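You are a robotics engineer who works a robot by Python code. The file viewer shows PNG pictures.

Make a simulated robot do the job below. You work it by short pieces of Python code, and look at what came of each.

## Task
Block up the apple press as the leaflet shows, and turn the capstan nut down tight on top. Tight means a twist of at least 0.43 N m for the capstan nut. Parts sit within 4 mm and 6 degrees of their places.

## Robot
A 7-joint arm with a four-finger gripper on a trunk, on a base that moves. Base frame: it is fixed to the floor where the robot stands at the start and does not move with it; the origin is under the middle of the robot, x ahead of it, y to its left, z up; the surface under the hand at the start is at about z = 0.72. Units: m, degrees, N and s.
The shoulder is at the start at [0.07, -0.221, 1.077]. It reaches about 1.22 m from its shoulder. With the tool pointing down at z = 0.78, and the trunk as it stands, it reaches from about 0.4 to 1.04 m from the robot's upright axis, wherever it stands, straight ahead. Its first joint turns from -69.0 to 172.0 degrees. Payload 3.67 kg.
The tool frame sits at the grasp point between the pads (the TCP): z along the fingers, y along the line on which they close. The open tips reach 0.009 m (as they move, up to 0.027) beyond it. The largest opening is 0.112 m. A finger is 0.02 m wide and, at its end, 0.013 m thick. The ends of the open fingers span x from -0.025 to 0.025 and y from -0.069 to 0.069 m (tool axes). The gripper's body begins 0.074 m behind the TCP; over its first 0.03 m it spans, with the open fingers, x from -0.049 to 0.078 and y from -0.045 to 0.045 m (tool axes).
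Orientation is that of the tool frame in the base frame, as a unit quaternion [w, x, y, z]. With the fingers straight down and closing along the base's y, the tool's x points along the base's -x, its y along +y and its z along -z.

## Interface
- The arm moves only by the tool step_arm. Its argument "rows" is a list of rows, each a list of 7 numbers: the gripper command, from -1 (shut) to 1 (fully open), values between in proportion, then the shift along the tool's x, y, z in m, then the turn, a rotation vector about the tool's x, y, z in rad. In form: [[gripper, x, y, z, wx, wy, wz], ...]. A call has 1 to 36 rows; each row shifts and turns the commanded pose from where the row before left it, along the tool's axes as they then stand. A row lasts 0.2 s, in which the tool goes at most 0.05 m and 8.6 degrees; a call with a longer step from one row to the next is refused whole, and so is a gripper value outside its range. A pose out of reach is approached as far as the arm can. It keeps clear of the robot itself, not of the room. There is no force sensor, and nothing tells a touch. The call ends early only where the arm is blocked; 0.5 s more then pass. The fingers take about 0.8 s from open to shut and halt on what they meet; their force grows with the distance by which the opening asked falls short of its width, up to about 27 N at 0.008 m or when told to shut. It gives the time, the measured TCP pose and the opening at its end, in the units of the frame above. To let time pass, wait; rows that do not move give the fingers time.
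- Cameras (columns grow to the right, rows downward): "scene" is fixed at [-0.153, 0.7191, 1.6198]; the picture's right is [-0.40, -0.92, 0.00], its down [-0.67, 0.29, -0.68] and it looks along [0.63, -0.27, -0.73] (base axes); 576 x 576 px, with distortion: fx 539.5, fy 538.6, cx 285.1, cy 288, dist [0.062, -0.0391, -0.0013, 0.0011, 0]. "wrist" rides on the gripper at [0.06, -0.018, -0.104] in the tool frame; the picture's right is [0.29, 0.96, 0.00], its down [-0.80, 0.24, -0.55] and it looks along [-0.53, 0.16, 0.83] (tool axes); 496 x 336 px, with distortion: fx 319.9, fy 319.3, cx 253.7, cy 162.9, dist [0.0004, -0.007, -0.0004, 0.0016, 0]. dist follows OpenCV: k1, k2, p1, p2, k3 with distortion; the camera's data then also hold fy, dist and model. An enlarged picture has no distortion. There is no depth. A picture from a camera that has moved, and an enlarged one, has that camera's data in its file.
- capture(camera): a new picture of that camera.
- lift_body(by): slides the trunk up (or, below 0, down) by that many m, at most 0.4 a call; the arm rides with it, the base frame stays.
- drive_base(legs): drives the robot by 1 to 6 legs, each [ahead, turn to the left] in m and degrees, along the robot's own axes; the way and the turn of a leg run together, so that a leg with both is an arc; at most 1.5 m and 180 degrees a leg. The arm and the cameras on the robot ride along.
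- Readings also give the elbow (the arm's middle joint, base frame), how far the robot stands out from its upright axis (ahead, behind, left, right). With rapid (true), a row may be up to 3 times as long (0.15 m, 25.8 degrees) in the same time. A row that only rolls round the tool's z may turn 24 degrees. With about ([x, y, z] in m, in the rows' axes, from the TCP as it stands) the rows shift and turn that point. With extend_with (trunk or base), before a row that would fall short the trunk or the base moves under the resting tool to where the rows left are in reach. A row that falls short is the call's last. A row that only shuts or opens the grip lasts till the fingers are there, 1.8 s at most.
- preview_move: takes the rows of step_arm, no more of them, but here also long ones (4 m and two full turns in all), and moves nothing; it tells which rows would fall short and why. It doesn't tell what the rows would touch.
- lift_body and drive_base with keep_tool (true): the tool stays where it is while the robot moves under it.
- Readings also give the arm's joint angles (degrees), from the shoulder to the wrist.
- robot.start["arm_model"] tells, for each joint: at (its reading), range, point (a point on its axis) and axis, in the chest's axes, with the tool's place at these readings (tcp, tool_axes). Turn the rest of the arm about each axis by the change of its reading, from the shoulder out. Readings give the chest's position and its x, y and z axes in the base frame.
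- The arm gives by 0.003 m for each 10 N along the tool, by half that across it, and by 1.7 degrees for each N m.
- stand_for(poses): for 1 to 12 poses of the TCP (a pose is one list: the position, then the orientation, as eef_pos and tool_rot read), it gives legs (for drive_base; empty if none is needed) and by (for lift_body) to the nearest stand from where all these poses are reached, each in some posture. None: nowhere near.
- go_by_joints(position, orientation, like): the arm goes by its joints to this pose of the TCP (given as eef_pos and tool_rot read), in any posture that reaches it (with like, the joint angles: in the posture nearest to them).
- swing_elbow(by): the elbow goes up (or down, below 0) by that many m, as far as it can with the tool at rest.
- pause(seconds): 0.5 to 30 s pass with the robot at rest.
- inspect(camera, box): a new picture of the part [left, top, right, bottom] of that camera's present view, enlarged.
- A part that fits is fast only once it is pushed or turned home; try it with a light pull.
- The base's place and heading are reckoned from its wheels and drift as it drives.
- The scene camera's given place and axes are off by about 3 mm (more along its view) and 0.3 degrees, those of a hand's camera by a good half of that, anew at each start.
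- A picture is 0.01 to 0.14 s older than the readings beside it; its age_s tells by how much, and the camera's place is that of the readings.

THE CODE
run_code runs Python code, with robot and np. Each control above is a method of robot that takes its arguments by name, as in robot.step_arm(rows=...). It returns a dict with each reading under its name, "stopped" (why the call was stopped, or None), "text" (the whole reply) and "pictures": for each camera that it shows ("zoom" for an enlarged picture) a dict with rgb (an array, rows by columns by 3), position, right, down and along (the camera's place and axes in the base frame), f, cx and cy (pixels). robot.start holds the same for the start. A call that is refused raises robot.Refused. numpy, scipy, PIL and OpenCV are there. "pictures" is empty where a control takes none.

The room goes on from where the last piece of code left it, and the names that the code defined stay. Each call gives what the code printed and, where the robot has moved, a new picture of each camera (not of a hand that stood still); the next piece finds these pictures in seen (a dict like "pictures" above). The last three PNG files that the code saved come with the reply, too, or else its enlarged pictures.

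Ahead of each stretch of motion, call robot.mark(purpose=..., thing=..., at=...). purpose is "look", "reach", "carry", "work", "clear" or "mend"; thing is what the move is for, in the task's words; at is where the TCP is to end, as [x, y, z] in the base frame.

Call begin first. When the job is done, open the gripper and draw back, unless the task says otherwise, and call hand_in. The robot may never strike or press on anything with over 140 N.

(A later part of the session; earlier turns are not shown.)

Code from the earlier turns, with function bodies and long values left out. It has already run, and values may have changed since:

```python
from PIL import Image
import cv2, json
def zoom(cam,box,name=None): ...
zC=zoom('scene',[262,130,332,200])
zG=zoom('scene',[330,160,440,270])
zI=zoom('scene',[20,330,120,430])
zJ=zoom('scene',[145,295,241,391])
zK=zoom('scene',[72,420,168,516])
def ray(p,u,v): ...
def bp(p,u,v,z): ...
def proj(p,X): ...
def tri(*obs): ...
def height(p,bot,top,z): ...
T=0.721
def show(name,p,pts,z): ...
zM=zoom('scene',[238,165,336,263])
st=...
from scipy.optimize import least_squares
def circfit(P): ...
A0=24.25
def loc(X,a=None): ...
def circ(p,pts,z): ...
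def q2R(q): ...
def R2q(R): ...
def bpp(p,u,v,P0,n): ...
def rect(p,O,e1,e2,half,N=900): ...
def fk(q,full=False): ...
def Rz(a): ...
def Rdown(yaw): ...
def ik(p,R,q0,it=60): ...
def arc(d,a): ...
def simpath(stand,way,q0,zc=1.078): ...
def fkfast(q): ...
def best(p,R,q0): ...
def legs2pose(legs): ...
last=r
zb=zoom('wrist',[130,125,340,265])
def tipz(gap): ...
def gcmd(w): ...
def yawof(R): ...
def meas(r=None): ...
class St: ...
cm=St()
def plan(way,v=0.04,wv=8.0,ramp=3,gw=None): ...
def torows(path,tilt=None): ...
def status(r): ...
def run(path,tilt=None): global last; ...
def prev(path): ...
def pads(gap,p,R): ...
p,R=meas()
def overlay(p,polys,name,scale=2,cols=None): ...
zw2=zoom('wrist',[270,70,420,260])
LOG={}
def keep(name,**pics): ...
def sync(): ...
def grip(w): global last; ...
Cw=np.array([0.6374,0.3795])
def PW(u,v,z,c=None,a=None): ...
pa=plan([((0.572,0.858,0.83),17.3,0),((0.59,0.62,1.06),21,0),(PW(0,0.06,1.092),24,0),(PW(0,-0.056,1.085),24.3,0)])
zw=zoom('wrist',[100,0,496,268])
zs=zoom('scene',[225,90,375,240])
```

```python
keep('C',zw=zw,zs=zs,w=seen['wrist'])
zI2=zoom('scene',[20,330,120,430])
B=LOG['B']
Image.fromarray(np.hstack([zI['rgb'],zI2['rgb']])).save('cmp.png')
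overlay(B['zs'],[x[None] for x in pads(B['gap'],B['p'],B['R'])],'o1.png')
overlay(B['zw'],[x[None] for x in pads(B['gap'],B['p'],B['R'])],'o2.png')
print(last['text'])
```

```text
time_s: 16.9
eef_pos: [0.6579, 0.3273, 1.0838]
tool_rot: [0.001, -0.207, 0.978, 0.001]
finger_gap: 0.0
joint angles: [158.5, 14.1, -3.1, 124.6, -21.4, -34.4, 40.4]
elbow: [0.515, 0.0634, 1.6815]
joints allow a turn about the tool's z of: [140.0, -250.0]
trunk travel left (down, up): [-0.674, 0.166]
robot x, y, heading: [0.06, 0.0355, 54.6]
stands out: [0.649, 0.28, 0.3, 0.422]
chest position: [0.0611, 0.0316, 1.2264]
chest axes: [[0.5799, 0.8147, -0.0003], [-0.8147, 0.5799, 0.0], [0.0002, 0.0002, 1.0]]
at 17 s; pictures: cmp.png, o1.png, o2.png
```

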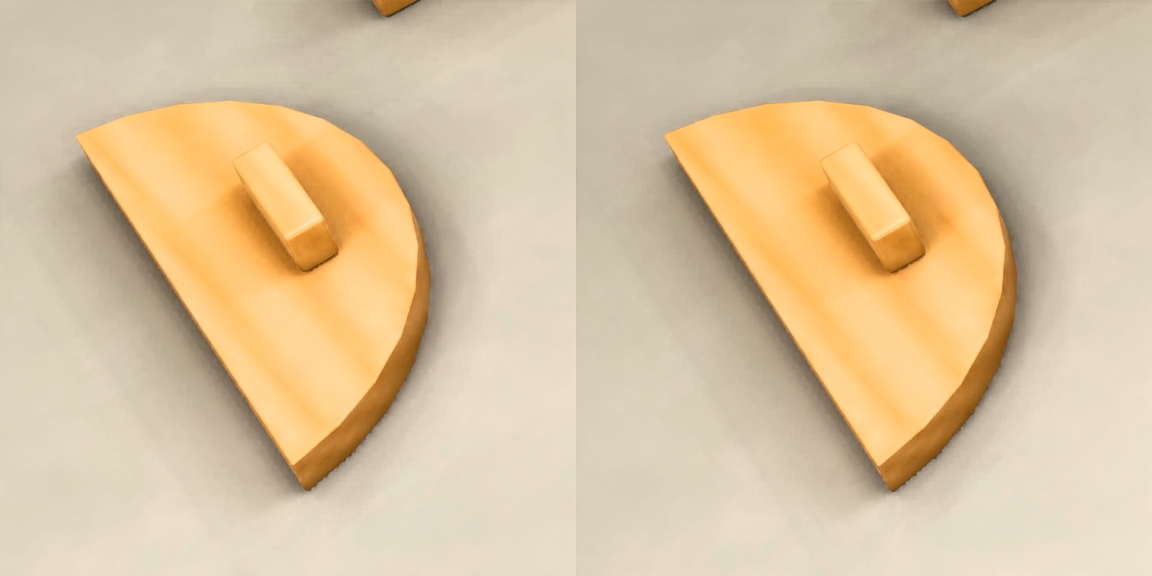

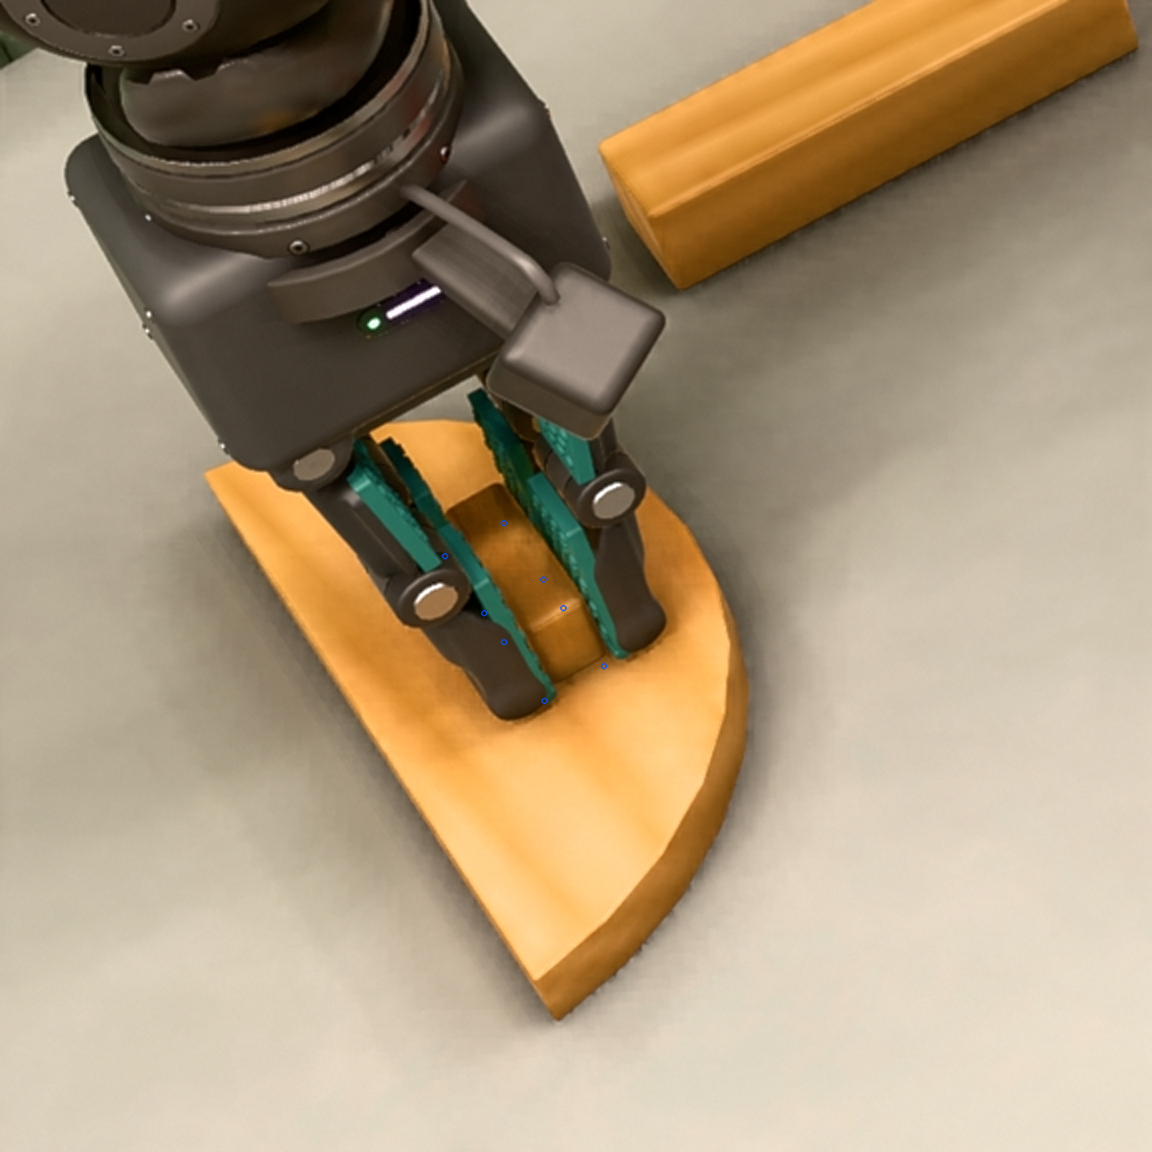

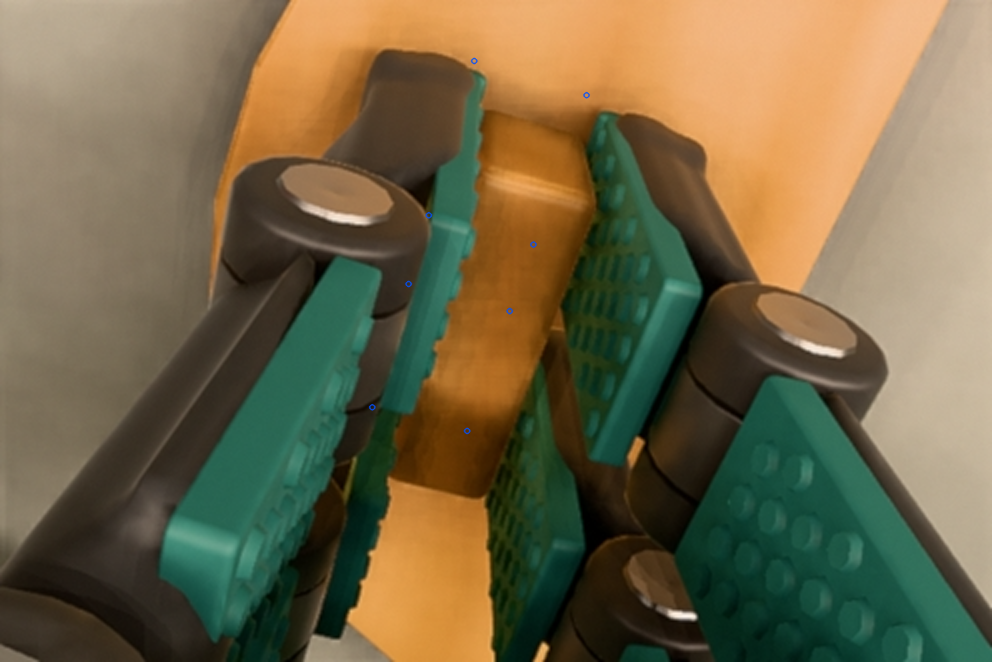

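```python
zc1=zoom('wrist',[280,35,460,175]);zc2=zoom('scene',[270,95,350,200]);zc3=zoom('wrist',[200,40,360,160])
LOG['C'].update(zc1=zc1,zc2=zc2,zc3=zc3)
```

```text
at 17 s; pictures: 051_zoom.png, 052_zoom.png, 053_zoom.png
```

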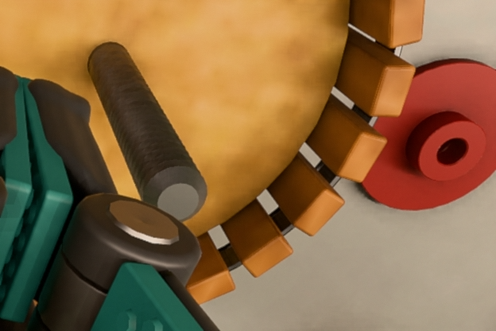

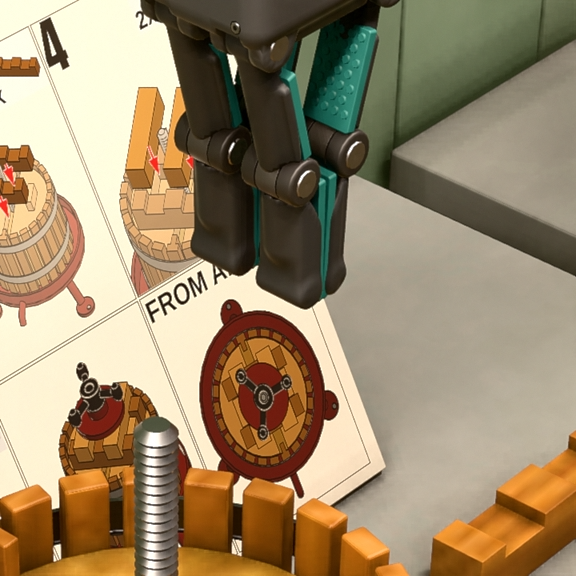

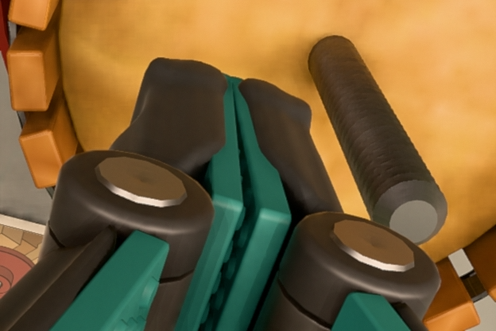

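```python
OBS=[]  # (pic, posekey or None for scene-only, kind, name, u, v, sigma)
pW1=(np.array([0.2375,0.5395,1.1415]),q2R([0.0,-0.459,0.889,0.0]))
LOG['D0']=dict(p=pW1[0],R=pW1[1],gap=0.1122)
def ob(pic,cam,key,name,u,v,s=1.5): OBS.append((pic,cam,key,name,u,v,s))
A_,B_,C_=LOG['A'],LOG['B'],LOG['C']
ob(zM,'s',None,'tip',283,45.5);ob(zc1,'w','C','tip',178.5,201);ob(zc3,'w','C','tip',413.5,221);ob(zc2,'s',None,'tip',156,426)
ob(zM,'s',None,'foot',284,323,3);ob(zc1,'w','C','foot',109,63,2.5)
ob(zJ,'s',None,'plate',264,240.5);ob(zc1,'w','C','plate',452,151)
ob(zC,'s',None,'leaf',541,413,2);ob(C_['w'],'w','C','leaf',17,74.5,1.2)
for nm,a,b in [('k1',(269,141),(204,151)),('k2',(233,161),(245,160)),('k3',(287,240),(286,34)),('k4',(325,219),(239,21))]:
    ob(zI,'s',None,nm,*a,2);ob(A_['zw'],'w','A',nm,*b,2)
ob(zI,'s',None,'bc',77,136);ob(A_['zw'],'w','A','bc',278,285)
ob(zI,'s',None,'bd',294,466);ob(zb,'w','D0','bd',162,202)
for nm,a,b in [('b1',(469,130),(243,65)),('b2',(505,209),(274,48)),('b3',(79,429),(342,161)),('b4',(49,342),(311,173))]:
    ob(zK,'s',None,nm,*a,2);ob(zb,'w','D0',nm,*b,1.5)
ob(A_['zs'],'s','A','@k+',118,281.3,1);ob(A_['zs'],'s','A','@k-',303.3,178.3,1);ob(A_['zs'],'s','A','@p+',109.3,185.8,1)
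ob(A_['w'],'w','A','@k-',123,73,1);ob(A_['zw2'],'w','A','@k+',381,148.5,1.5);ob(A_['w'],'w','A','@p-',102,247,1.5)
ob(B_['zs'],'s','B','@k+',217,300.3,1);ob(B_['zs'],'s','B','@k-',306.8,248.3,1);ob(B_['zs'],'s','B','@p+',156.3,231.3,1)
ob(B_['zw'],'w','B','@k-',167.3,96.8);ob(B_['zw'],'w','B','@k+',402,161.8)
ob(zc2,'s','C','@k+',306,185,1);ob(zc2,'s','C','@k-',355,155,1);ob(zc2,'s','C','@p+',278,52,1.5)
ob(zc3,'w','C','@k-',142,179,2);ob(zc3,'w','C','@k+',374,245,2)
ob(A_['zw2'],'w','A','@t+0',243.5,32.5);ob(A_['zw2'],'w','A','@t+1',210.5,103);ob(A_['zw2'],'w','A','@t+2',195,134.5);ob(A_['zw2'],'w','A','@t+3',169,191)
ob(A_['zw'],'w','A','@t-0',143.5,9);ob(A_['zw'],'w','A','@t-2',121,127.5)
ob(A_['zs'],'s','A','@t+0',180,328.5,2);ob(A_['zs'],'s','A','@t-0',306.5,257,2)
ob(B_['zw'],'w','B','@t+0',300,56.5);ob(B_['zw'],'w','B','@t-0',242.5,37.5)
ob(zc3,'w','C','@t+0',233,77,2.5);ob(zc2,'s','C','@t+0',324,299,2)
CAL=dict(s=np.zeros(6),w=np.zeros(6))
def corr(pic,cam,key=None,cal=None,dpose=None,pose=None):
    cal=cal or CAL;q=dict(pic);M=np.array([pic['right'],pic['down'],pic['along']]).T;o=np.array(pic['position'])
    U,_,Vt=np.linalg.svd(M);M=U@Vt
    x=cal[cam];o=o+M@x[:3];M=M@cv2.Rodrigues(x[3:].copy())[0]
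    if cam=='w' and dpose is not None:
        p=LOG[key]['p'];dR=cv2.Rodrigues(dpose[3:].copy())[0];o=p+dpose[:3]+dR@(o-p);M=dR@M
    q['position']=o;q['right'],q['down'],q['along']=M.T;return q
def toolpt(name,gap,g):
    xp,yp,zp,L,ck,dy,dz=g;s=1 if name[2]=='+' else -1
    if name[1]=='p': return np.array([xp,s*yp,zp])
    if name[1]=='k':
        y=gap/2+ck;return np.array([xp,s*y,zp+np.sqrt(L*L-(y-yp)**2)])
    return np.array([(0.025,0.005,-0.005,-0.025)[int(name[3])],s*(gap/2+dy),tipz(gap)+dz])
PTS={}
def solve(verbose=True):
    global GP,DP
    keys=sorted({o[2] for o in OBS if o[2]});names=sorted({o[3] for o in OBS if o[3][0]!='@'})
    X0=[PTS.get(n) if n in PTS else tri(*[(o[0],o[4],o[5]) for o in OBS if o[3]==n])[0] for n in names]
    g0=np.array([0.026,0.028,-0.075,0.0557,0.013,0.0007,0.0]);gs=np.array([.003,.003,.003,.003,.003,.0007,.0007])
    def un(x):
        return dict(s=x[:6],w=x[6:12]),x[12:19],dict(zip(keys,x[19:19+6*len(keys)].reshape(-1,6))),dict(zip(names,x[19+6*len(keys):].reshape(-1,3)))
    def res(x,det=False):
        cal,g,dp,X=un(x);r=[];cache={}
        for pic,cam,key,nm,u,v,s in OBS:
            if id(pic) not in cache: cache[id(pic)]=corr(pic,cam,key,cal,dp.get(key))
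            if nm[0]=='@':
                L=LOG[key];P=L['p']+dp[key][:3]+cv2.Rodrigues(dp[key][3:].copy())[0]@L['R']@toolpt(nm,L['gap'],g)
            else:P=X[nm]
            r.append((proj(cache[id(pic)],P)[0]-[u,v])/s)
        if det:return r
        pr=[cal['s']/np.r_[[.006]*3,[.008]*3],cal['w']/np.r_[[.0015]*3,[.003]*3],(g-g0)/gs]+[dp[k]/np.r_[[.0005]*3,[.002]*3] for k in keys]
        if 'tip' in X and 'foot' in X: pr.append((X['tip']-X['foot'])[:2]/0.0003)
        return np.concatenate(r+pr)
    x0=np.r_[CAL['s'],CAL['w'],g0,np.zeros(6*len(keys)),np.ravel(X0)]
    so=least_squares(res,x0,x_scale=1e-3,loss='soft_l1',f_scale=2,max_nfev=15)
    cal,GP,DP,X=un(so.x);CAL.update(cal);PTS.update(X)
    if verbose:
        print('cost',so.cost,'scene',cal['s'][:3]*1e3,np.degrees(cal['s'][3:]),'wrist',cal['w'][:3]*1e3,np.degrees(cal['w'][3:]));print('g',GP)
        for k in keys:print(k,np.round(DP[k][:3]*1e3,1),np.round(np.degrees(DP[k][3:]),2))
        for n in names:print(n,X[n])
        for o,r in zip(OBS,res(so.x,True)):
            if np.abs(r).max()>2:print('  big',o[1:6],r*o[6])
solve()
```

```text
cost 27.24646237808582 scene [ 5.2405  0.6354 -3.5645] [ 0.0416 -0.3311 -0.0376] wrist [-1.3475 -1.9015  0.8671] [ 0.0693 -0.0887  0.038 ]
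g [ 0.0264  0.0282 -0.0774  0.0553  0.0128  0.0003 -0.0002]
A [-0.2 -0.  -0.1] [-0.04  0.03 -0.01]
B [ 0.2 -0.1  0.2] [-0.    0.01  0.01]
C [ 0.   0.2 -0.1] [ 0.   -0.03 -0.06]
D0 [-0. -0. -0.] [-0.01  0.01  0.  ]
b1 [0.3527 0.757  0.7494]
b2 [0.3267 0.7533 0.7452]
b3 [0.3088 0.8756 0.7465]
b4 [0.3373 0.8795 0.7462]
bc [0.6431 0.9289 0.7353]
bd [0.478  0.8774 0.736 ]
foot [0.6397 0.3766 0.9051]
k1 [0.5973 0.864  0.7548]
k2 [0.5913 0.8761 0.7575]
k3 [0.5517 0.8637 0.7564]
k4 [0.5565 0.8508 0.755 ]
leaf [0.9487 0.1194 0.7283]
plate [0.5566 0.6298 0.7454]
tip [0.6397 0.3766 1.0209]
  big ('w', 'C', '@k-', 142, 179) [-13.6537  -0.6493]
at 17 s; pictures: none, as the robot has not moved
```

```python
T=0.720;Cw=PTS['tip'][:2].copy()
def cs(p): return corr(p,'s')
def cw(p): return corr(p,'w')
K=show('knobL',cs(zI2),[(245,161),(297,241),(335,220),(280,141)],T+.0355)
K0=show('knobL old',cs(zI),[(233,161),(287,240),(325,219),(269,141)],T+.0355)
E=show('edge',cs(zI2),[(89,136),(304,466)],T+.016)
```

```text
knobL
[[0.5912 0.8723 0.7555]
 [0.5508 0.8607 0.7555]
 [0.5544 0.8478 0.7555]
 [0.5951 0.8602 0.7555]]
  sides [(np.float64(0.0128), np.float64(107.8)), (np.float64(0.0421), np.float64(-164.0)), (np.float64(0.0134), np.float64(-74.3)), (np.float64(0.0426), np.float64(16.9))] mean [0.5729 0.8603 0.7555]
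knobL old
[[0.5928 0.8761 0.7555]
 [0.5525 0.8638 0.7555]
 [0.5561 0.8508 0.7555]
 [0.5966 0.8637 0.7555]]
  sides [(np.float64(0.013), np.float64(106.9)), (np.float64(0.0422), np.float64(-163.0)), (np.float64(0.0134), np.float64(-74.3)), (np.float64(0.0425), np.float64(17.6))] mean [0.5745 0.8636 0.7555]
edge
[[0.6407 0.9248 0.736 ]
 [0.4769 0.8744 0.736 ]]
  sides [(np.float64(0.1713), np.float64(17.1)), (np.float64(0.1713), np.float64(-162.9))] mean [0.5588 0.8996 0.736 ]
at 17 s; pictures: none, as the robot has not moved
```

```python
robot.mark(purpose='mend',thing='left half board',at=[0.573,0.8603,0.7645])
sync()
run(plan([(PW(0,0.08,1.085),23,0.02),((0.585,0.66,1.02),20,0.04),((0.573,0.855,0.85),17.2,0.04),((0.573,0.8603,0.80),17.2,0.04)]))
zw=zoom('wrist',[120,20,400,210]);zs=zoom('scene',[10,300,140,430])
keep('E',zw=zw,zs=zs)
```

```text
t 21.4 pos [0.5692 0.8611 0.8021] err mm [-3.8  0.8  2.1] yaw 17.61 rot err [ 0.13 -0.1   0.41] gap 0.0395 q [96.8, -15.3, 9.1, 39.1, -8.5, -57.9, 57.7] stopped None
at 21 s; pictures: scene, wrist, 055_zoom.png, 056_zoom.png
```

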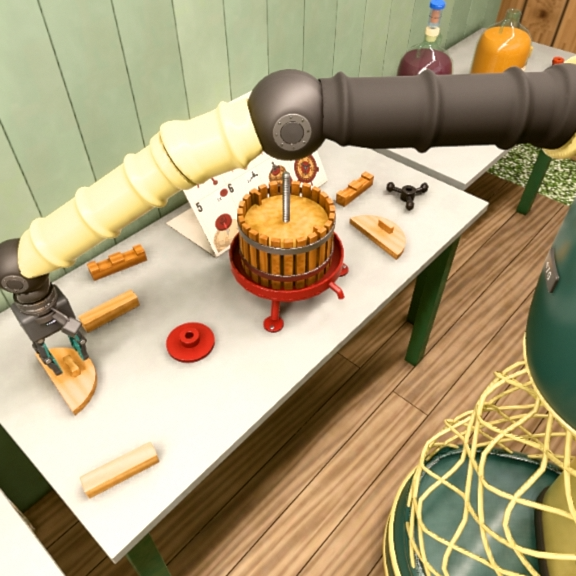

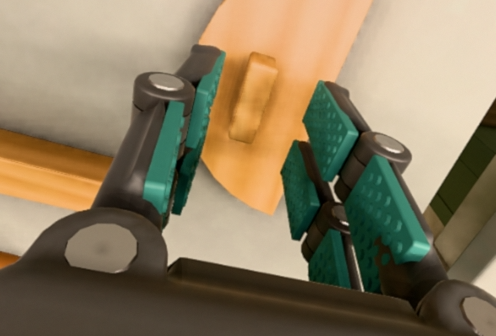

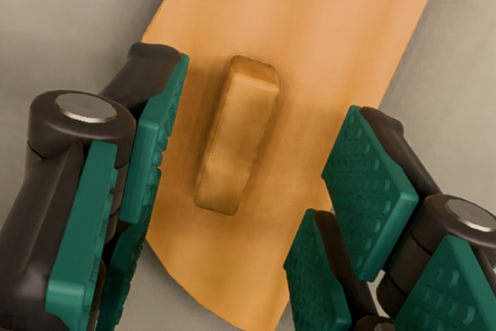

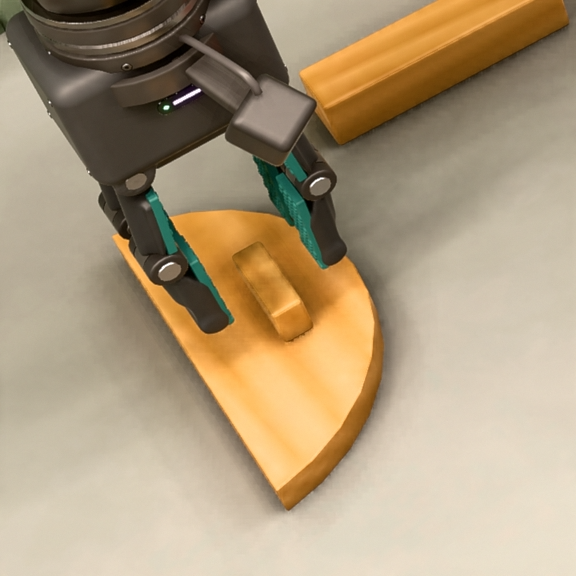

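```python
K=show('knob',cw(zw),[(229,74),(279,86),(235,215),(193,206)],T+.0355)
sync()
def syncp(): cm.p=meas()[0]
def hold(n=1): return [(cm.p.copy(),cm.yaw,cm.w)]*n
run(plan([((0.5731,0.8604,0.7648),17.2,0.032)],v=0.02))
grip(0.0)
run(hold(2))
run(plan([((0.5731,0.8604,0.795),17.2,0.0)],v=0.015))
zw=zoom('wrist',[120,20,400,210]);zs=zoom('scene',[10,300,140,430])
keep('F',zw=zw,zs=zs)
```

```text
knob
[[0.5541 0.8449 0.7555]
 [0.5492 0.8579 0.7555]
 [0.5893 0.8708 0.7555]
 [0.594  0.8583 0.7555]]
  sides [(np.float64(0.042), np.float64(-161.5)), (np.float64(0.0139), np.float64(110.9)), (np.float64(0.0422), np.float64(17.7)), (np.float64(0.0133), np.float64(-69.6))] mean [0.5717 0.858  0.7555]
t 23.1 pos [0.574  0.8604 0.7659] err mm [0.9 0.  1.1] yaw 17.25 rot err [-0.02  0.11  0.05] gap 0.032 q [92.6, -15.2, 8.1, 35.2, -8.7, -57.8, 57.5] stopped None
t 23.7 pos [0.5742 0.8605 0.7658] err mm [1.1 0.1 1. ] yaw 17.25 rot err [0.1  0.13 0.05] gap 0.014 q [92.6, -15.2, 8.2, 35.2, -8.7, -57.7, 57.5] stopped None
t 24.2 pos [0.5742 0.8606 0.7658] err mm [1.1 0.2 1. ] yaw 17.25 rot err [0.1  0.13 0.05] gap 0.014 q [92.6, -15.2, 8.2, 35.2, -8.7, -57.7, 57.5] stopped None
t 25.6 pos [0.5734 0.8606 0.795 ] err mm [0.3 0.2 0. ] yaw 17.25 rot err [-0.02  0.11  0.05] gap 0.014 q [95.7, -14.6, 10.4, 38.0, -10.4, -58.1, 58.4] stopped None
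at 26 s; pictures: scene, wrist, 062_zoom.png, 063_zoom.png
```

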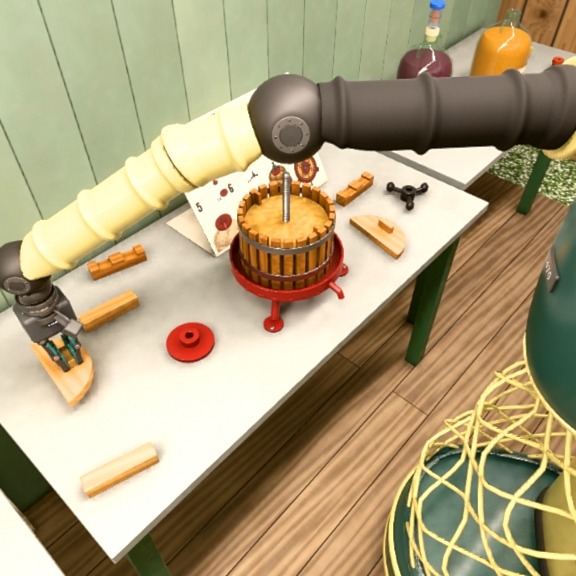

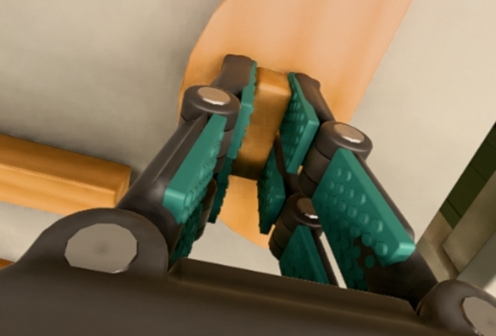

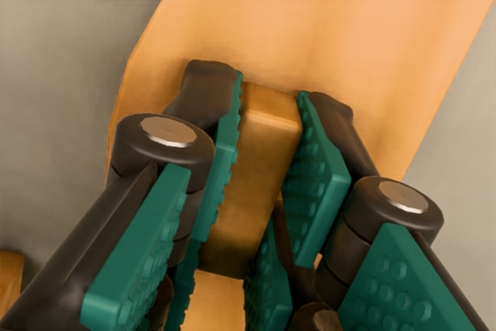

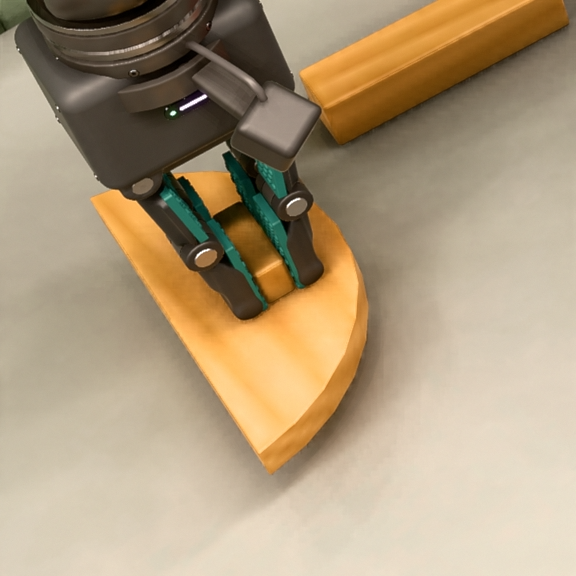

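```python
E_,F_=LOG['E'],LOG['F']
def pins(key,gap=None):
    L=LOG[key];return np.array([L['p']+L['R']@toolpt(n,L['gap'],GP) for n in('@k+','@k-','@p+')])
print(proj(cs(E_['zs']),pins('E')),'obs (169,270) (320,186) (137,181)')
print(proj(cs(F_['zs']),pins('F')),'obs (205,258) (296,206) (143,185)')
def intool(X,key): L=LOG[key];return (np.atleast_2d(X)-L['p'])@L['R']
zt=F_['p'][2]-(0.7658-0.736)
print('edge wrist',intool([bp(cw(F_['zw']),u,v,zt) for u,v in [(489,0),(420,152)]],'F'))
print('knob wrist',intool([bp(cw(F_['zw']),u,v,zt+.0195) for u,v in [(243,110),(300,126),(243,279),(200,270)]],'F'))
print('corners scene',intool([bp(cs(F_['zs']),u,v,zt) for u,v in [(91,198),(261,453)]],'F'))
```

```text
[[170.4001 270.8117]
 [319.1403 187.1603]
 [136.0648 181.7819]] obs (169,270) (320,186) (137,181)
[[204.4591 255.3479]
 [294.466  205.0735]
 [140.9609 184.1152]] obs (205,258) (296,206) (143,185)
edge wrist [[0.0559 0.0394 0.0299]
 [0.019  0.0414 0.0299]]
knob wrist [[ 0.0232 -0.0073  0.0103]
 [ 0.0234  0.0053  0.0103]
 [-0.0187  0.0055  0.0103]
 [-0.0191 -0.0056  0.0103]]
corners scene [[-0.0832  0.0413  0.0296]
 [ 0.0887  0.0407  0.03  ]]
at 26 s; pictures: none, as the robot has not moved
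```

```python
robot.mark(purpose='carry',thing='left half board',at=list(map(float,PW(0.0024,-0.0505,0.951))))
pa=plan([((0.573,0.85,0.85),17.5,0),((0.59,0.62,1.06),21,0),(PW(0,0.05,1.092),24,0),(PW(0.002,-0.06,1.078),24.25,0),(PW(0.0024,-0.055,0.992),24.25,0)],v=0.035,ramp=4)
r=run(pa)
zw=zoom('wrist',[100,0,496,268]);zs=zoom('scene',[230,150,350,270])
keep('G',zw=zw,zs=zs)
```

```text
t 31.7 pos [0.6641 0.3249 0.9913] err mm [-0.4 -2.5 -0.7] yaw 23.79 rot err [-0.18  0.31 -0.46] gap 0.014 q [148.5, 13.9, -4.2, 124.7, -23.4, -24.6, 41.3] stopped None
at 32 s; pictures: scene, wrist, 066_zoom.png, 067_zoom.png
```

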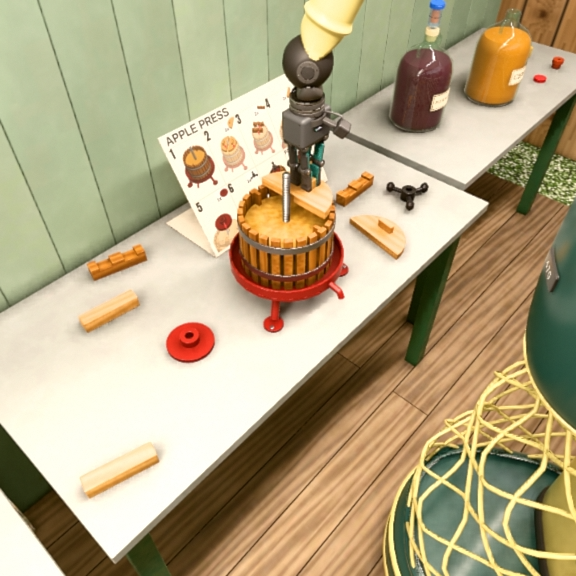

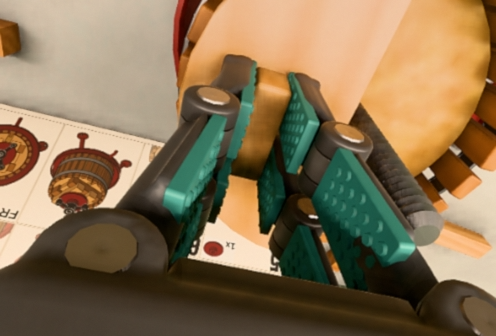

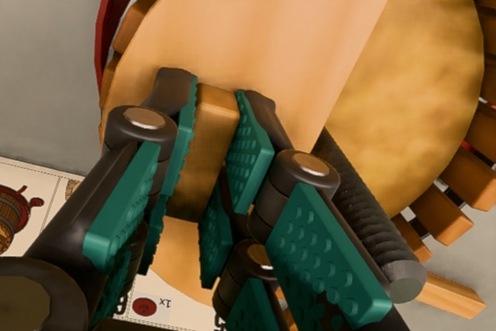

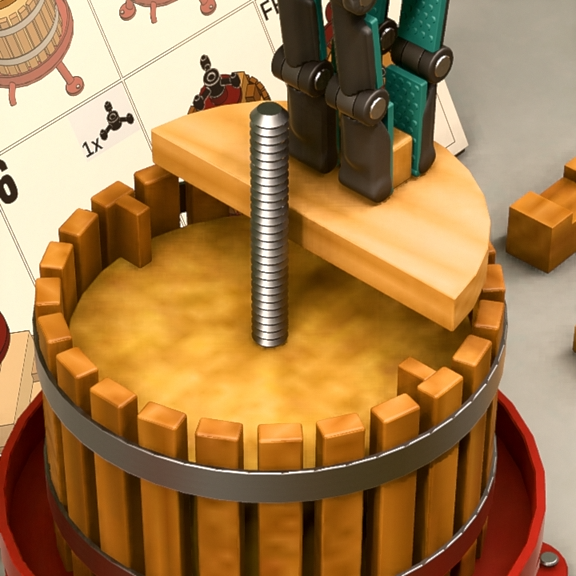

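```python
G_=LOG['G']
def LOC(X):
    a=np.radians(A0);X=np.atleast_2d(X);d=X[:,:2]-Cw
    return np.c_[d@[np.cos(a),np.sin(a)],d@[-np.sin(a),np.cos(a)],X[:,2]]
# re-fit press with the corrected scene camera
for z in (0.931,0.932,0.933):
    P=np.array([bp(cs(zM),u,v,z) for u,v in st]);c,r_,s=circfit(P);ang=np.degrees(np.arctan2(P[:,1]-c[1],P[:,0]-c[0]));print(z,c,r_,np.mean(((ang-ang[2]+7.5)%15)-7.5)+ang[2])
print('pins',proj(cs(G_['zs']),pins('G')),'obs (377,108) (442,66)')
print('tip wrist',proj(cw(G_['zw']),PTS['tip']),'obs (406,290)', 'in uv',LOC(bp(cw(G_['zw']),406,290,PTS['tip'][2])))
print('tcp',LOC(G_['p']))
zt=G_['p'][2]-0.0298
print('corners scene',LOC(np.array([bp(cs(G_['zs']),u,v,zt) for u,v in [(151,130),(455,298)]])))
print('edge wrist',LOC(np.array([bp(cw(G_['zw']),u,v,zt) for u,v in [(387,0),(311,152)]])))
zg=zoom('wrist',[380,170,480,270])
```

```text
0.931 [0.6418 0.3762] 0.09413191449374936 24.361378636750665
0.932 [0.6406 0.3767] 0.093995681876335 24.361378636750665
0.933 [0.6394 0.3772] 0.09385944925891503 24.36137863675065
pins [[377.7567 108.1802]
 [441.8775  66.7965]
 [366.619   -2.091 ]] obs (377,108) (442,66)
tip wrist [[404.77   293.3053]] obs (406,290) in uv [[-0.0012 -0.0004  1.0209]]
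tcp [[ 0.001  -0.0571  0.9913]]
corners scene [[ 0.0855 -0.0169  0.9615]
 [-0.0854 -0.0173  0.9615]]
edge wrist [[-0.0611 -0.0151  0.9615]
 [-0.0082 -0.0149  0.9615]]
at 32 s; pictures: 069_zoom.png
```

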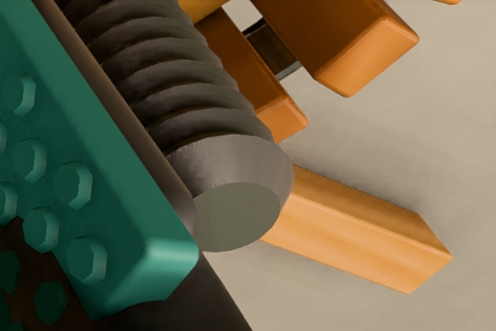

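```python
A0=24.3
syncp()
tu,tv=0.0023,-0.0509
run(plan([(PW(tu,tv,0.983),24.25,0),(PW(tu,tv,0.971),24.25,0)],v=0.008,ramp=2))
print(LOC(meas()[0]))
zw=zoom('wrist',[100,0,496,268]);zs=zoom('scene',[230,150,350,270])
keep('H',zw=zw,zs=zs)
```

```text
t 33.1 pos [0.6622 0.3326 0.9716] err mm [-0.6  1.5  0.6] yaw 23.79 rot err [-0.18  0.31 -0.46] gap 0.014 q [145.9, 13.2, -3.8, 124.1, -23.1, -22.6, 41.7] stopped None
[[ 0.0024 -0.0493  0.9716]]
at 33 s; pictures: scene, wrist, 071_zoom.png, 072_zoom.png
```

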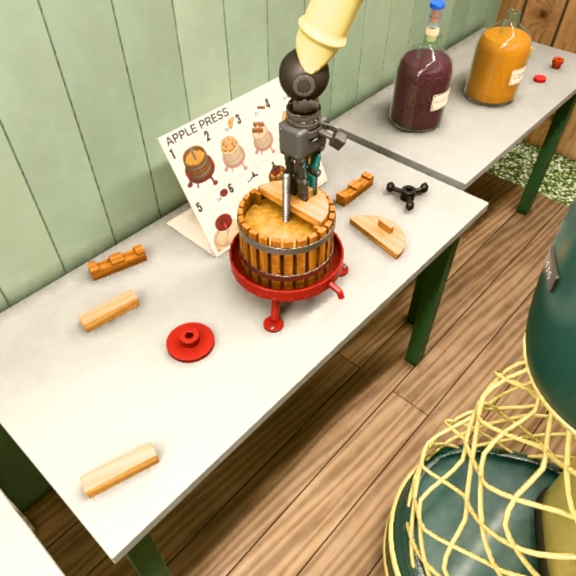

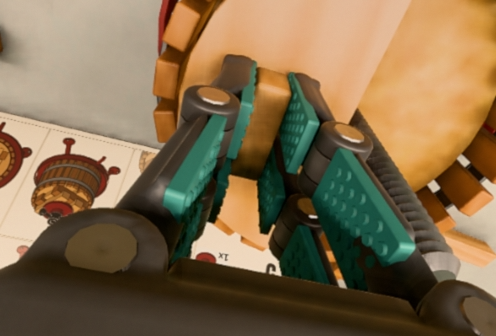

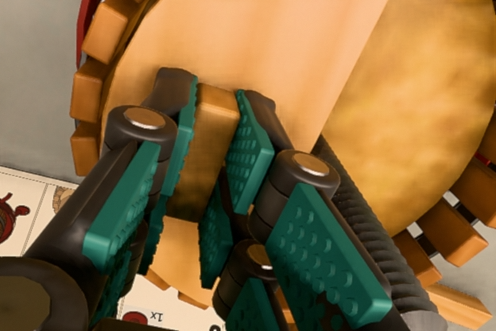

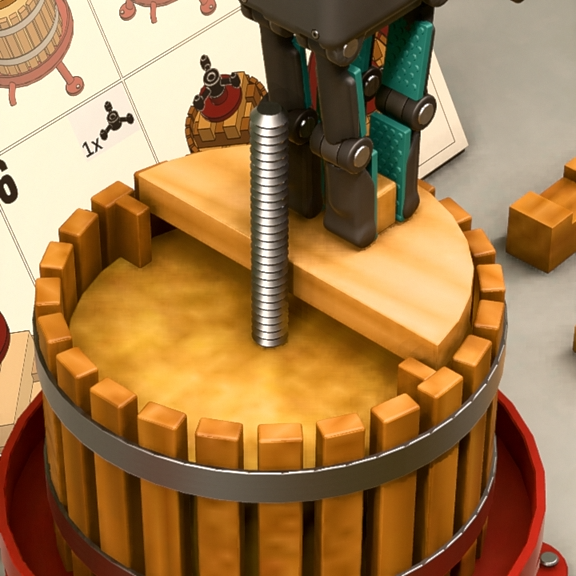

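```python
run(plan([(PW(tu,tv-0.0006,0.9492),24.25,0)],v=0.01,ramp=2))
print(LOC(meas()[0]))
zw=zoom('wrist',[100,0,496,268]);zs=zoom('scene',[230,150,350,270])
keep('I',zw=zw,zs=zs)
```

```text
t 34.1 pos [0.663  0.3325 0.9499] err mm [-0.   1.9  0.7] yaw 23.9 rot err [-0.18  0.31 -0.35] gap 0.014 q [143.5, 12.9, -4.0, 123.8, -23.2, -20.4, 41.6] stopped None
[[ 0.0031 -0.0497  0.9499]]
at 34 s; pictures: scene, wrist, 075_zoom.png, 076_zoom.png
```

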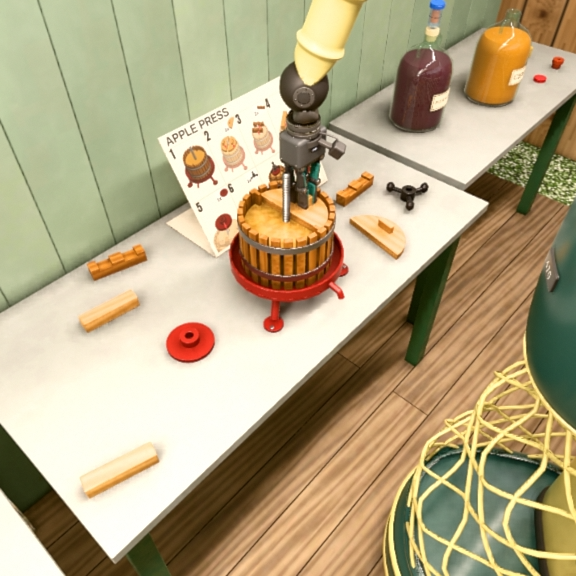

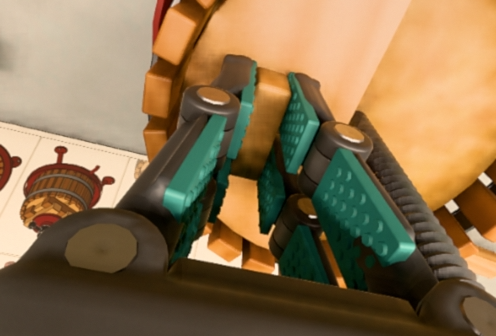

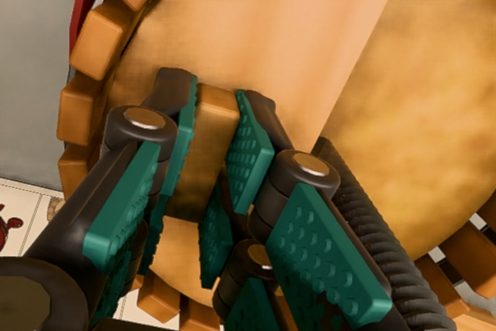

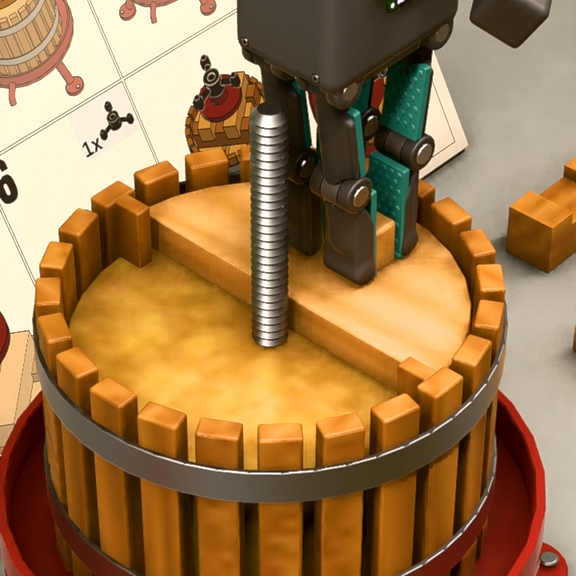

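```python
K=show('knobR',cs(zG),[(256,308),(318,356),(337,345),(274,299)],T+.0355);kR=K.mean(0)
E=show('edge',cs(zG),[(106,303),(354,496)],T+.016)
robot.mark(purpose='clear',thing='left half board',at=list(map(float,PW(0.002,-0.056,1.0))))
grip(0.025)
run(plan([(PW(tu,tv-0.002,0.975),24.25,0.025),(PW(tu-0.003,tv-0.02,1.01),24.25,0.025)],v=0.025,ramp=2)[:-1]+[(PW(tu-0.003,tv-0.02,1.01),24.25,0.025)])
robot.mark(purpose='reach',thing='right half board',at=[float(kR[0]),float(kR[1]),0.765])
run(plan([(PW(-0.04,-0.2,0.99),19,0.035),((kR[0],kR[1]+0.004,0.87),14,0.04),((kR[0],kR[1],0.80),13.5,0.04)]))
zw=zoom('wrist',[120,20,400,210]);zs=zoom('scene',[335,165,435,265]);zp=zoom('scene',[230,150,350,270])
keep('J',zw=zw,zs=zs)
```

```text
knobR
[[0.7186 0.0928 0.7555]
 [0.6766 0.0837 0.7555]
 [0.6799 0.0714 0.7555]
 [0.7211 0.0816 0.7555]]
  sides [(np.float64(0.0115), np.float64(102.3)), (np.float64(0.0431), np.float64(-167.8)), (np.float64(0.0127), np.float64(-74.7)), (np.float64(0.0424), np.float64(13.8))] mean [0.6991 0.0824 0.7555]
edge
[[0.7707 0.1441 0.736 ]
 [0.6042 0.1046 0.736 ]]
  sides [(np.float64(0.1711), np.float64(13.4)), (np.float64(0.1711), np.float64(-166.6))] mean [0.6874 0.1244 0.736 ]
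t 34.7 pos [0.6626 0.3328 0.9496] err mm [-0.4  2.2  0.4] yaw 24.37 rot err [-0.3   0.29  0.12] gap 0.0246 q [143.4, 13.0, -3.9, 123.8, -23.4, -20.4, 41.4] stopped None
t 36.0 pos [0.6675 0.3129 1.0115] err mm [-0.8  1.2  1.5] yaw 24.24 rot err [-0.21  0.42 -0.01] gap 0.0246 q [151.5, 14.9, -5.3, 125.6, -23.7, -26.5, 39.9] stopped None
t 38.9 pos [0.698  0.0824 0.8019] err mm [-1.1  0.   1.9] yaw 13.44 rot err [-0.24  0.09 -0.06] gap 0.04 q [131.4, 26.8, -25.8, 131.6, -30.9, 6.1, 35.4] stopped None
at 39 s; pictures: scene, wrist, 081_zoom.png, 082_zoom.png, 083_zoom.png
```

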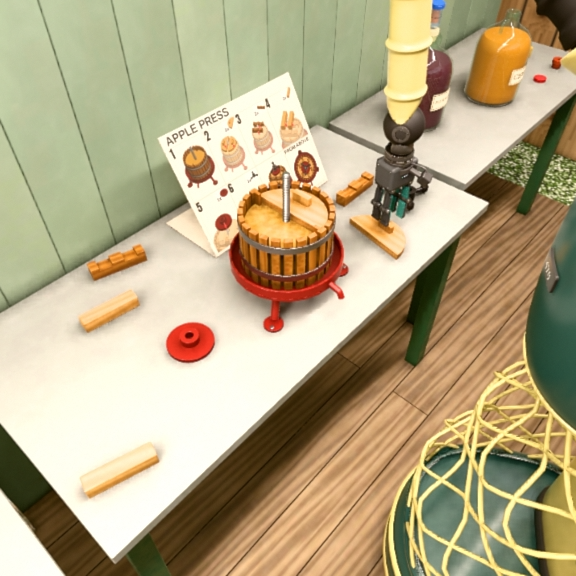

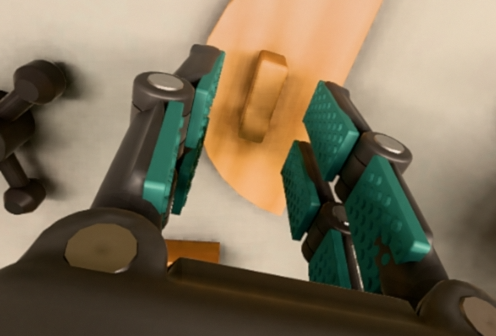

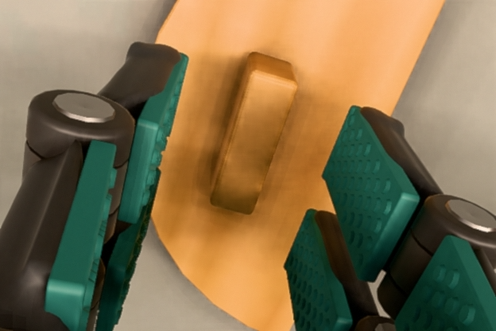

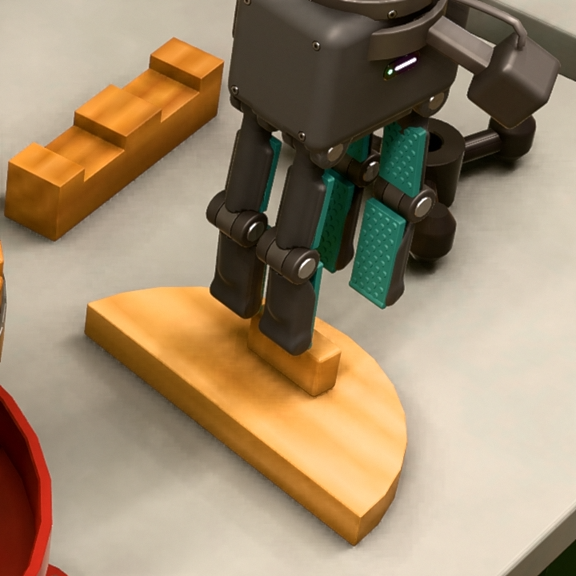

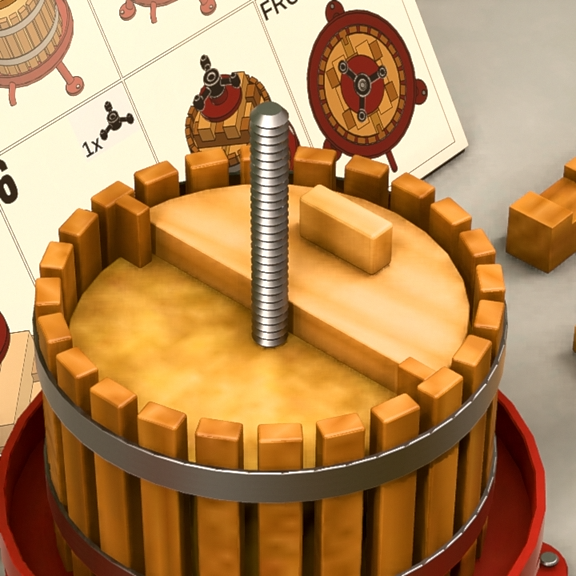

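```python
zp1=zp
for z in (0.9385,0.9395,0.9405):print(LOC(np.array([bp(cs(zp),u,v,z) for u,v in [(300,196),(373,240),(392,227),(320,184)]])).mean(0))
print(LOC(np.array([bp(cs(zp),u,v,0.920) for u,v in [(160,229),(250,282),(293,307),(397,368)]])))
print(LOC(np.array([bp(cs(zp),u,v,0.904) for u,v in [(160,257),(250,309),(295,335),(390,389)]])))
K=show('knob',cw(zw),[(247,68),(299,83),(251,215),(209,204)],T+.0355)
print(proj(cs(zs),pins('J')),'obs (308,268) (423,206) (336,156)')
print(bp(cw(zw),444,0,.736),bp(cw(zw),394,110,.736))
```

```text
[ 0.0047 -0.0537  0.9385]
[ 0.0039 -0.0527  0.9395]
[ 0.003  -0.0517  0.9405]
[[ 0.0729 -0.0077  0.92  ]
 [ 0.0183 -0.0072  0.92  ]
 [-0.0067 -0.0072  0.92  ]
 [-0.0655 -0.0067  0.92  ]]
[[ 0.0738 -0.0079  0.904 ]
 [ 0.0194 -0.0082  0.904 ]
 [-0.0069 -0.0084  0.904 ]
 [-0.0603 -0.0091  0.904 ]]
knob
[[0.6784 0.0718 0.7555]
 [0.6748 0.0858 0.7555]
 [0.7162 0.0957 0.7555]
 [0.7194 0.0827 0.7555]]
  sides [(np.float64(0.0424), np.float64(-165.1)), (np.float64(0.0145), np.float64(104.5)), (np.float64(0.0426), np.float64(13.4)), (np.float64(0.0134), np.float64(-76.3))] mean [0.6972 0.084  0.7555]
[[306.213  266.3794]
 [421.6977 205.9386]
 [333.0635 151.357 ]] obs (308,268) (423,206) (336,156)
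[0.6391 0.1126 0.736 ] [0.6709 0.1207 0.736 ]
at 39 s; pictures: none, as the robot has not moved
```

```python
syncp()
run(plan([((0.697,0.084,0.7652),13.5,0.032)],v=0.02))
grip(0.0);run(hold(1))
robot.mark(purpose='carry',thing='right half board',at=list(map(float,PW(0,0.0505,0.950))))
run(plan([((0.697,0.084,0.805),13.5,0.0)],v=0.02))
zw=zoom('wrist',[120,20,400,210]);zs=zoom('scene',[335,165,435,265])
keep('K',zw=zw,zs=zs)
way=[((0.697,0.086,0.84),22,0),(PW(-0.02,-0.21,0.98),90,0),(PW(0,-0.11,1.085),150,0),(PW(0,0.03,1.092),198,0),(PW(0,0.062,1.078),204.3,0),(PW(0,0.055,0.992),204.3,0)]
pa=plan(way,v=0.035,wv=8.3)
rows,_,_=torows(pa[:36]);print(len(pa),robot.preview_move(rows=rows)['text'])
```

```text
t 40.1 pos [0.697  0.0847 0.7652] err mm [0.  0.7 0. ] yaw 13.44 rot err [-0.24  0.09 -0.06] gap 0.0328 q [125.9, 27.2, -23.6, 129.4, -29.8, 8.8, 35.4] stopped None
t 40.9 pos [0.6965 0.085  0.765 ] err mm [-0.5  1.  -0.2] yaw 13.44 rot err [-0.24  0.09 -0.06] gap 0.0142 q [125.8, 27.1, -23.6, 129.4, -29.7, 9.0, 35.4] stopped None
t 41.2 pos [0.6965 0.085  0.765 ] err mm [-0.5  1.  -0.2] yaw 13.44 rot err [-0.24  0.09 -0.06] gap 0.0142 q [125.8, 27.1, -23.6, 129.4, -29.7, 9.0, 35.4] stopped None
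t 42.6 pos [0.6963 0.0854 0.8038] err mm [-0.7  1.4 -1.2] yaw 13.44 rot err [-0.13  0.1  -0.06] gap 0.0142 q [131.8, 26.6, -25.6, 131.7, -30.1, 5.8, 34.8] stopped None
29 every row is in reach
at 43 s; pictures: scene, wrist, 089_zoom.png, 090_zoom.png
```

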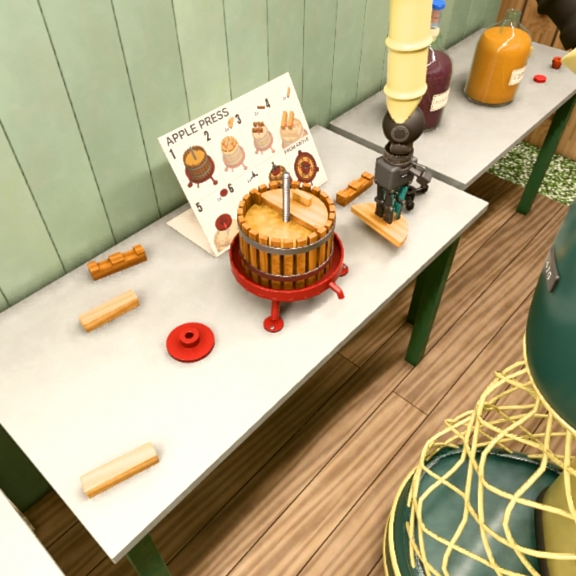

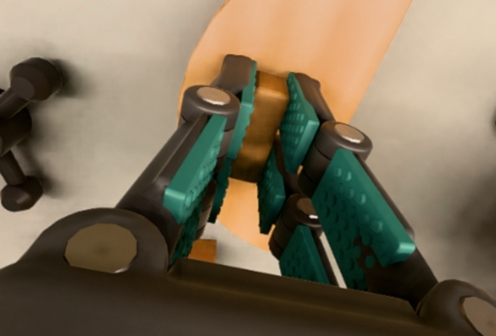

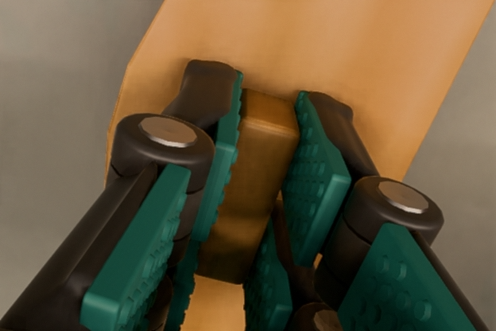

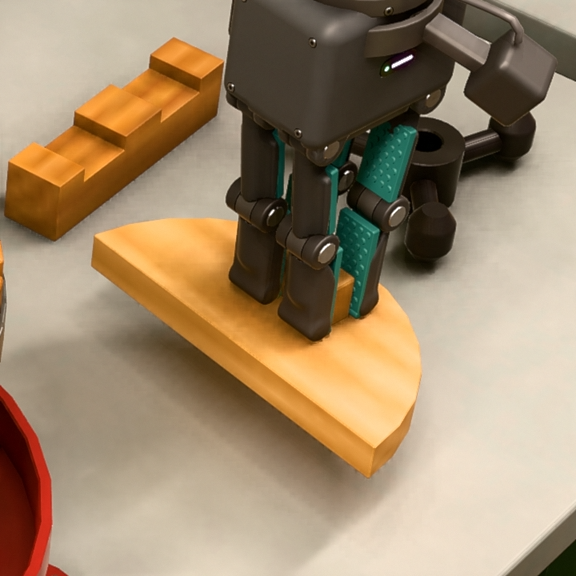

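```python
r=run(pa);print(r['text'])
zw=zoom('wrist',[100,0,496,268]);zs=zoom('scene',[215,150,345,280])
keep('L',zw=zw,zs=zs)
```

```text
t 48.9 pos [0.618  0.4304 0.9928] err mm [0.9 3.7 0.8] yaw -155.63 rot err [-0.27  0.18  0.07] gap 0.0142 q [135.5, 34.6, 28.1, 118.1, -65.1, -49.4, -96.4] stopped None
time_s: 48.9
eef_pos: [0.618, 0.4304, 0.9928]
tool_rot: [0.002, 0.977, 0.211, -0.002]
finger_gap: 0.0142
joint angles: [135.5, 34.6, 28.1, 118.1, -65.1, -49.4, -96.4]
elbow: [0.7027, 0.0696, 1.5144]
joints allow a turn about the tool's z of: [280.0, -80.0]
trunk travel left (down, up): [-0.674, 0.166]
robot x, y, heading: [0.06, 0.0355, 54.6]
stands out: [0.732, 0.28, 0.3, 0.598]
chest position: [0.0619, 0.0322, 1.2283]
chest axes: [[0.5798, 0.8148, -0.0002], [-0.8148, 0.5798, 0.0005], [0.0005, -0.0001, 1.0]]
at 49 s; pictures: scene, wrist, 094_zoom.png, 095_zoom.png
```

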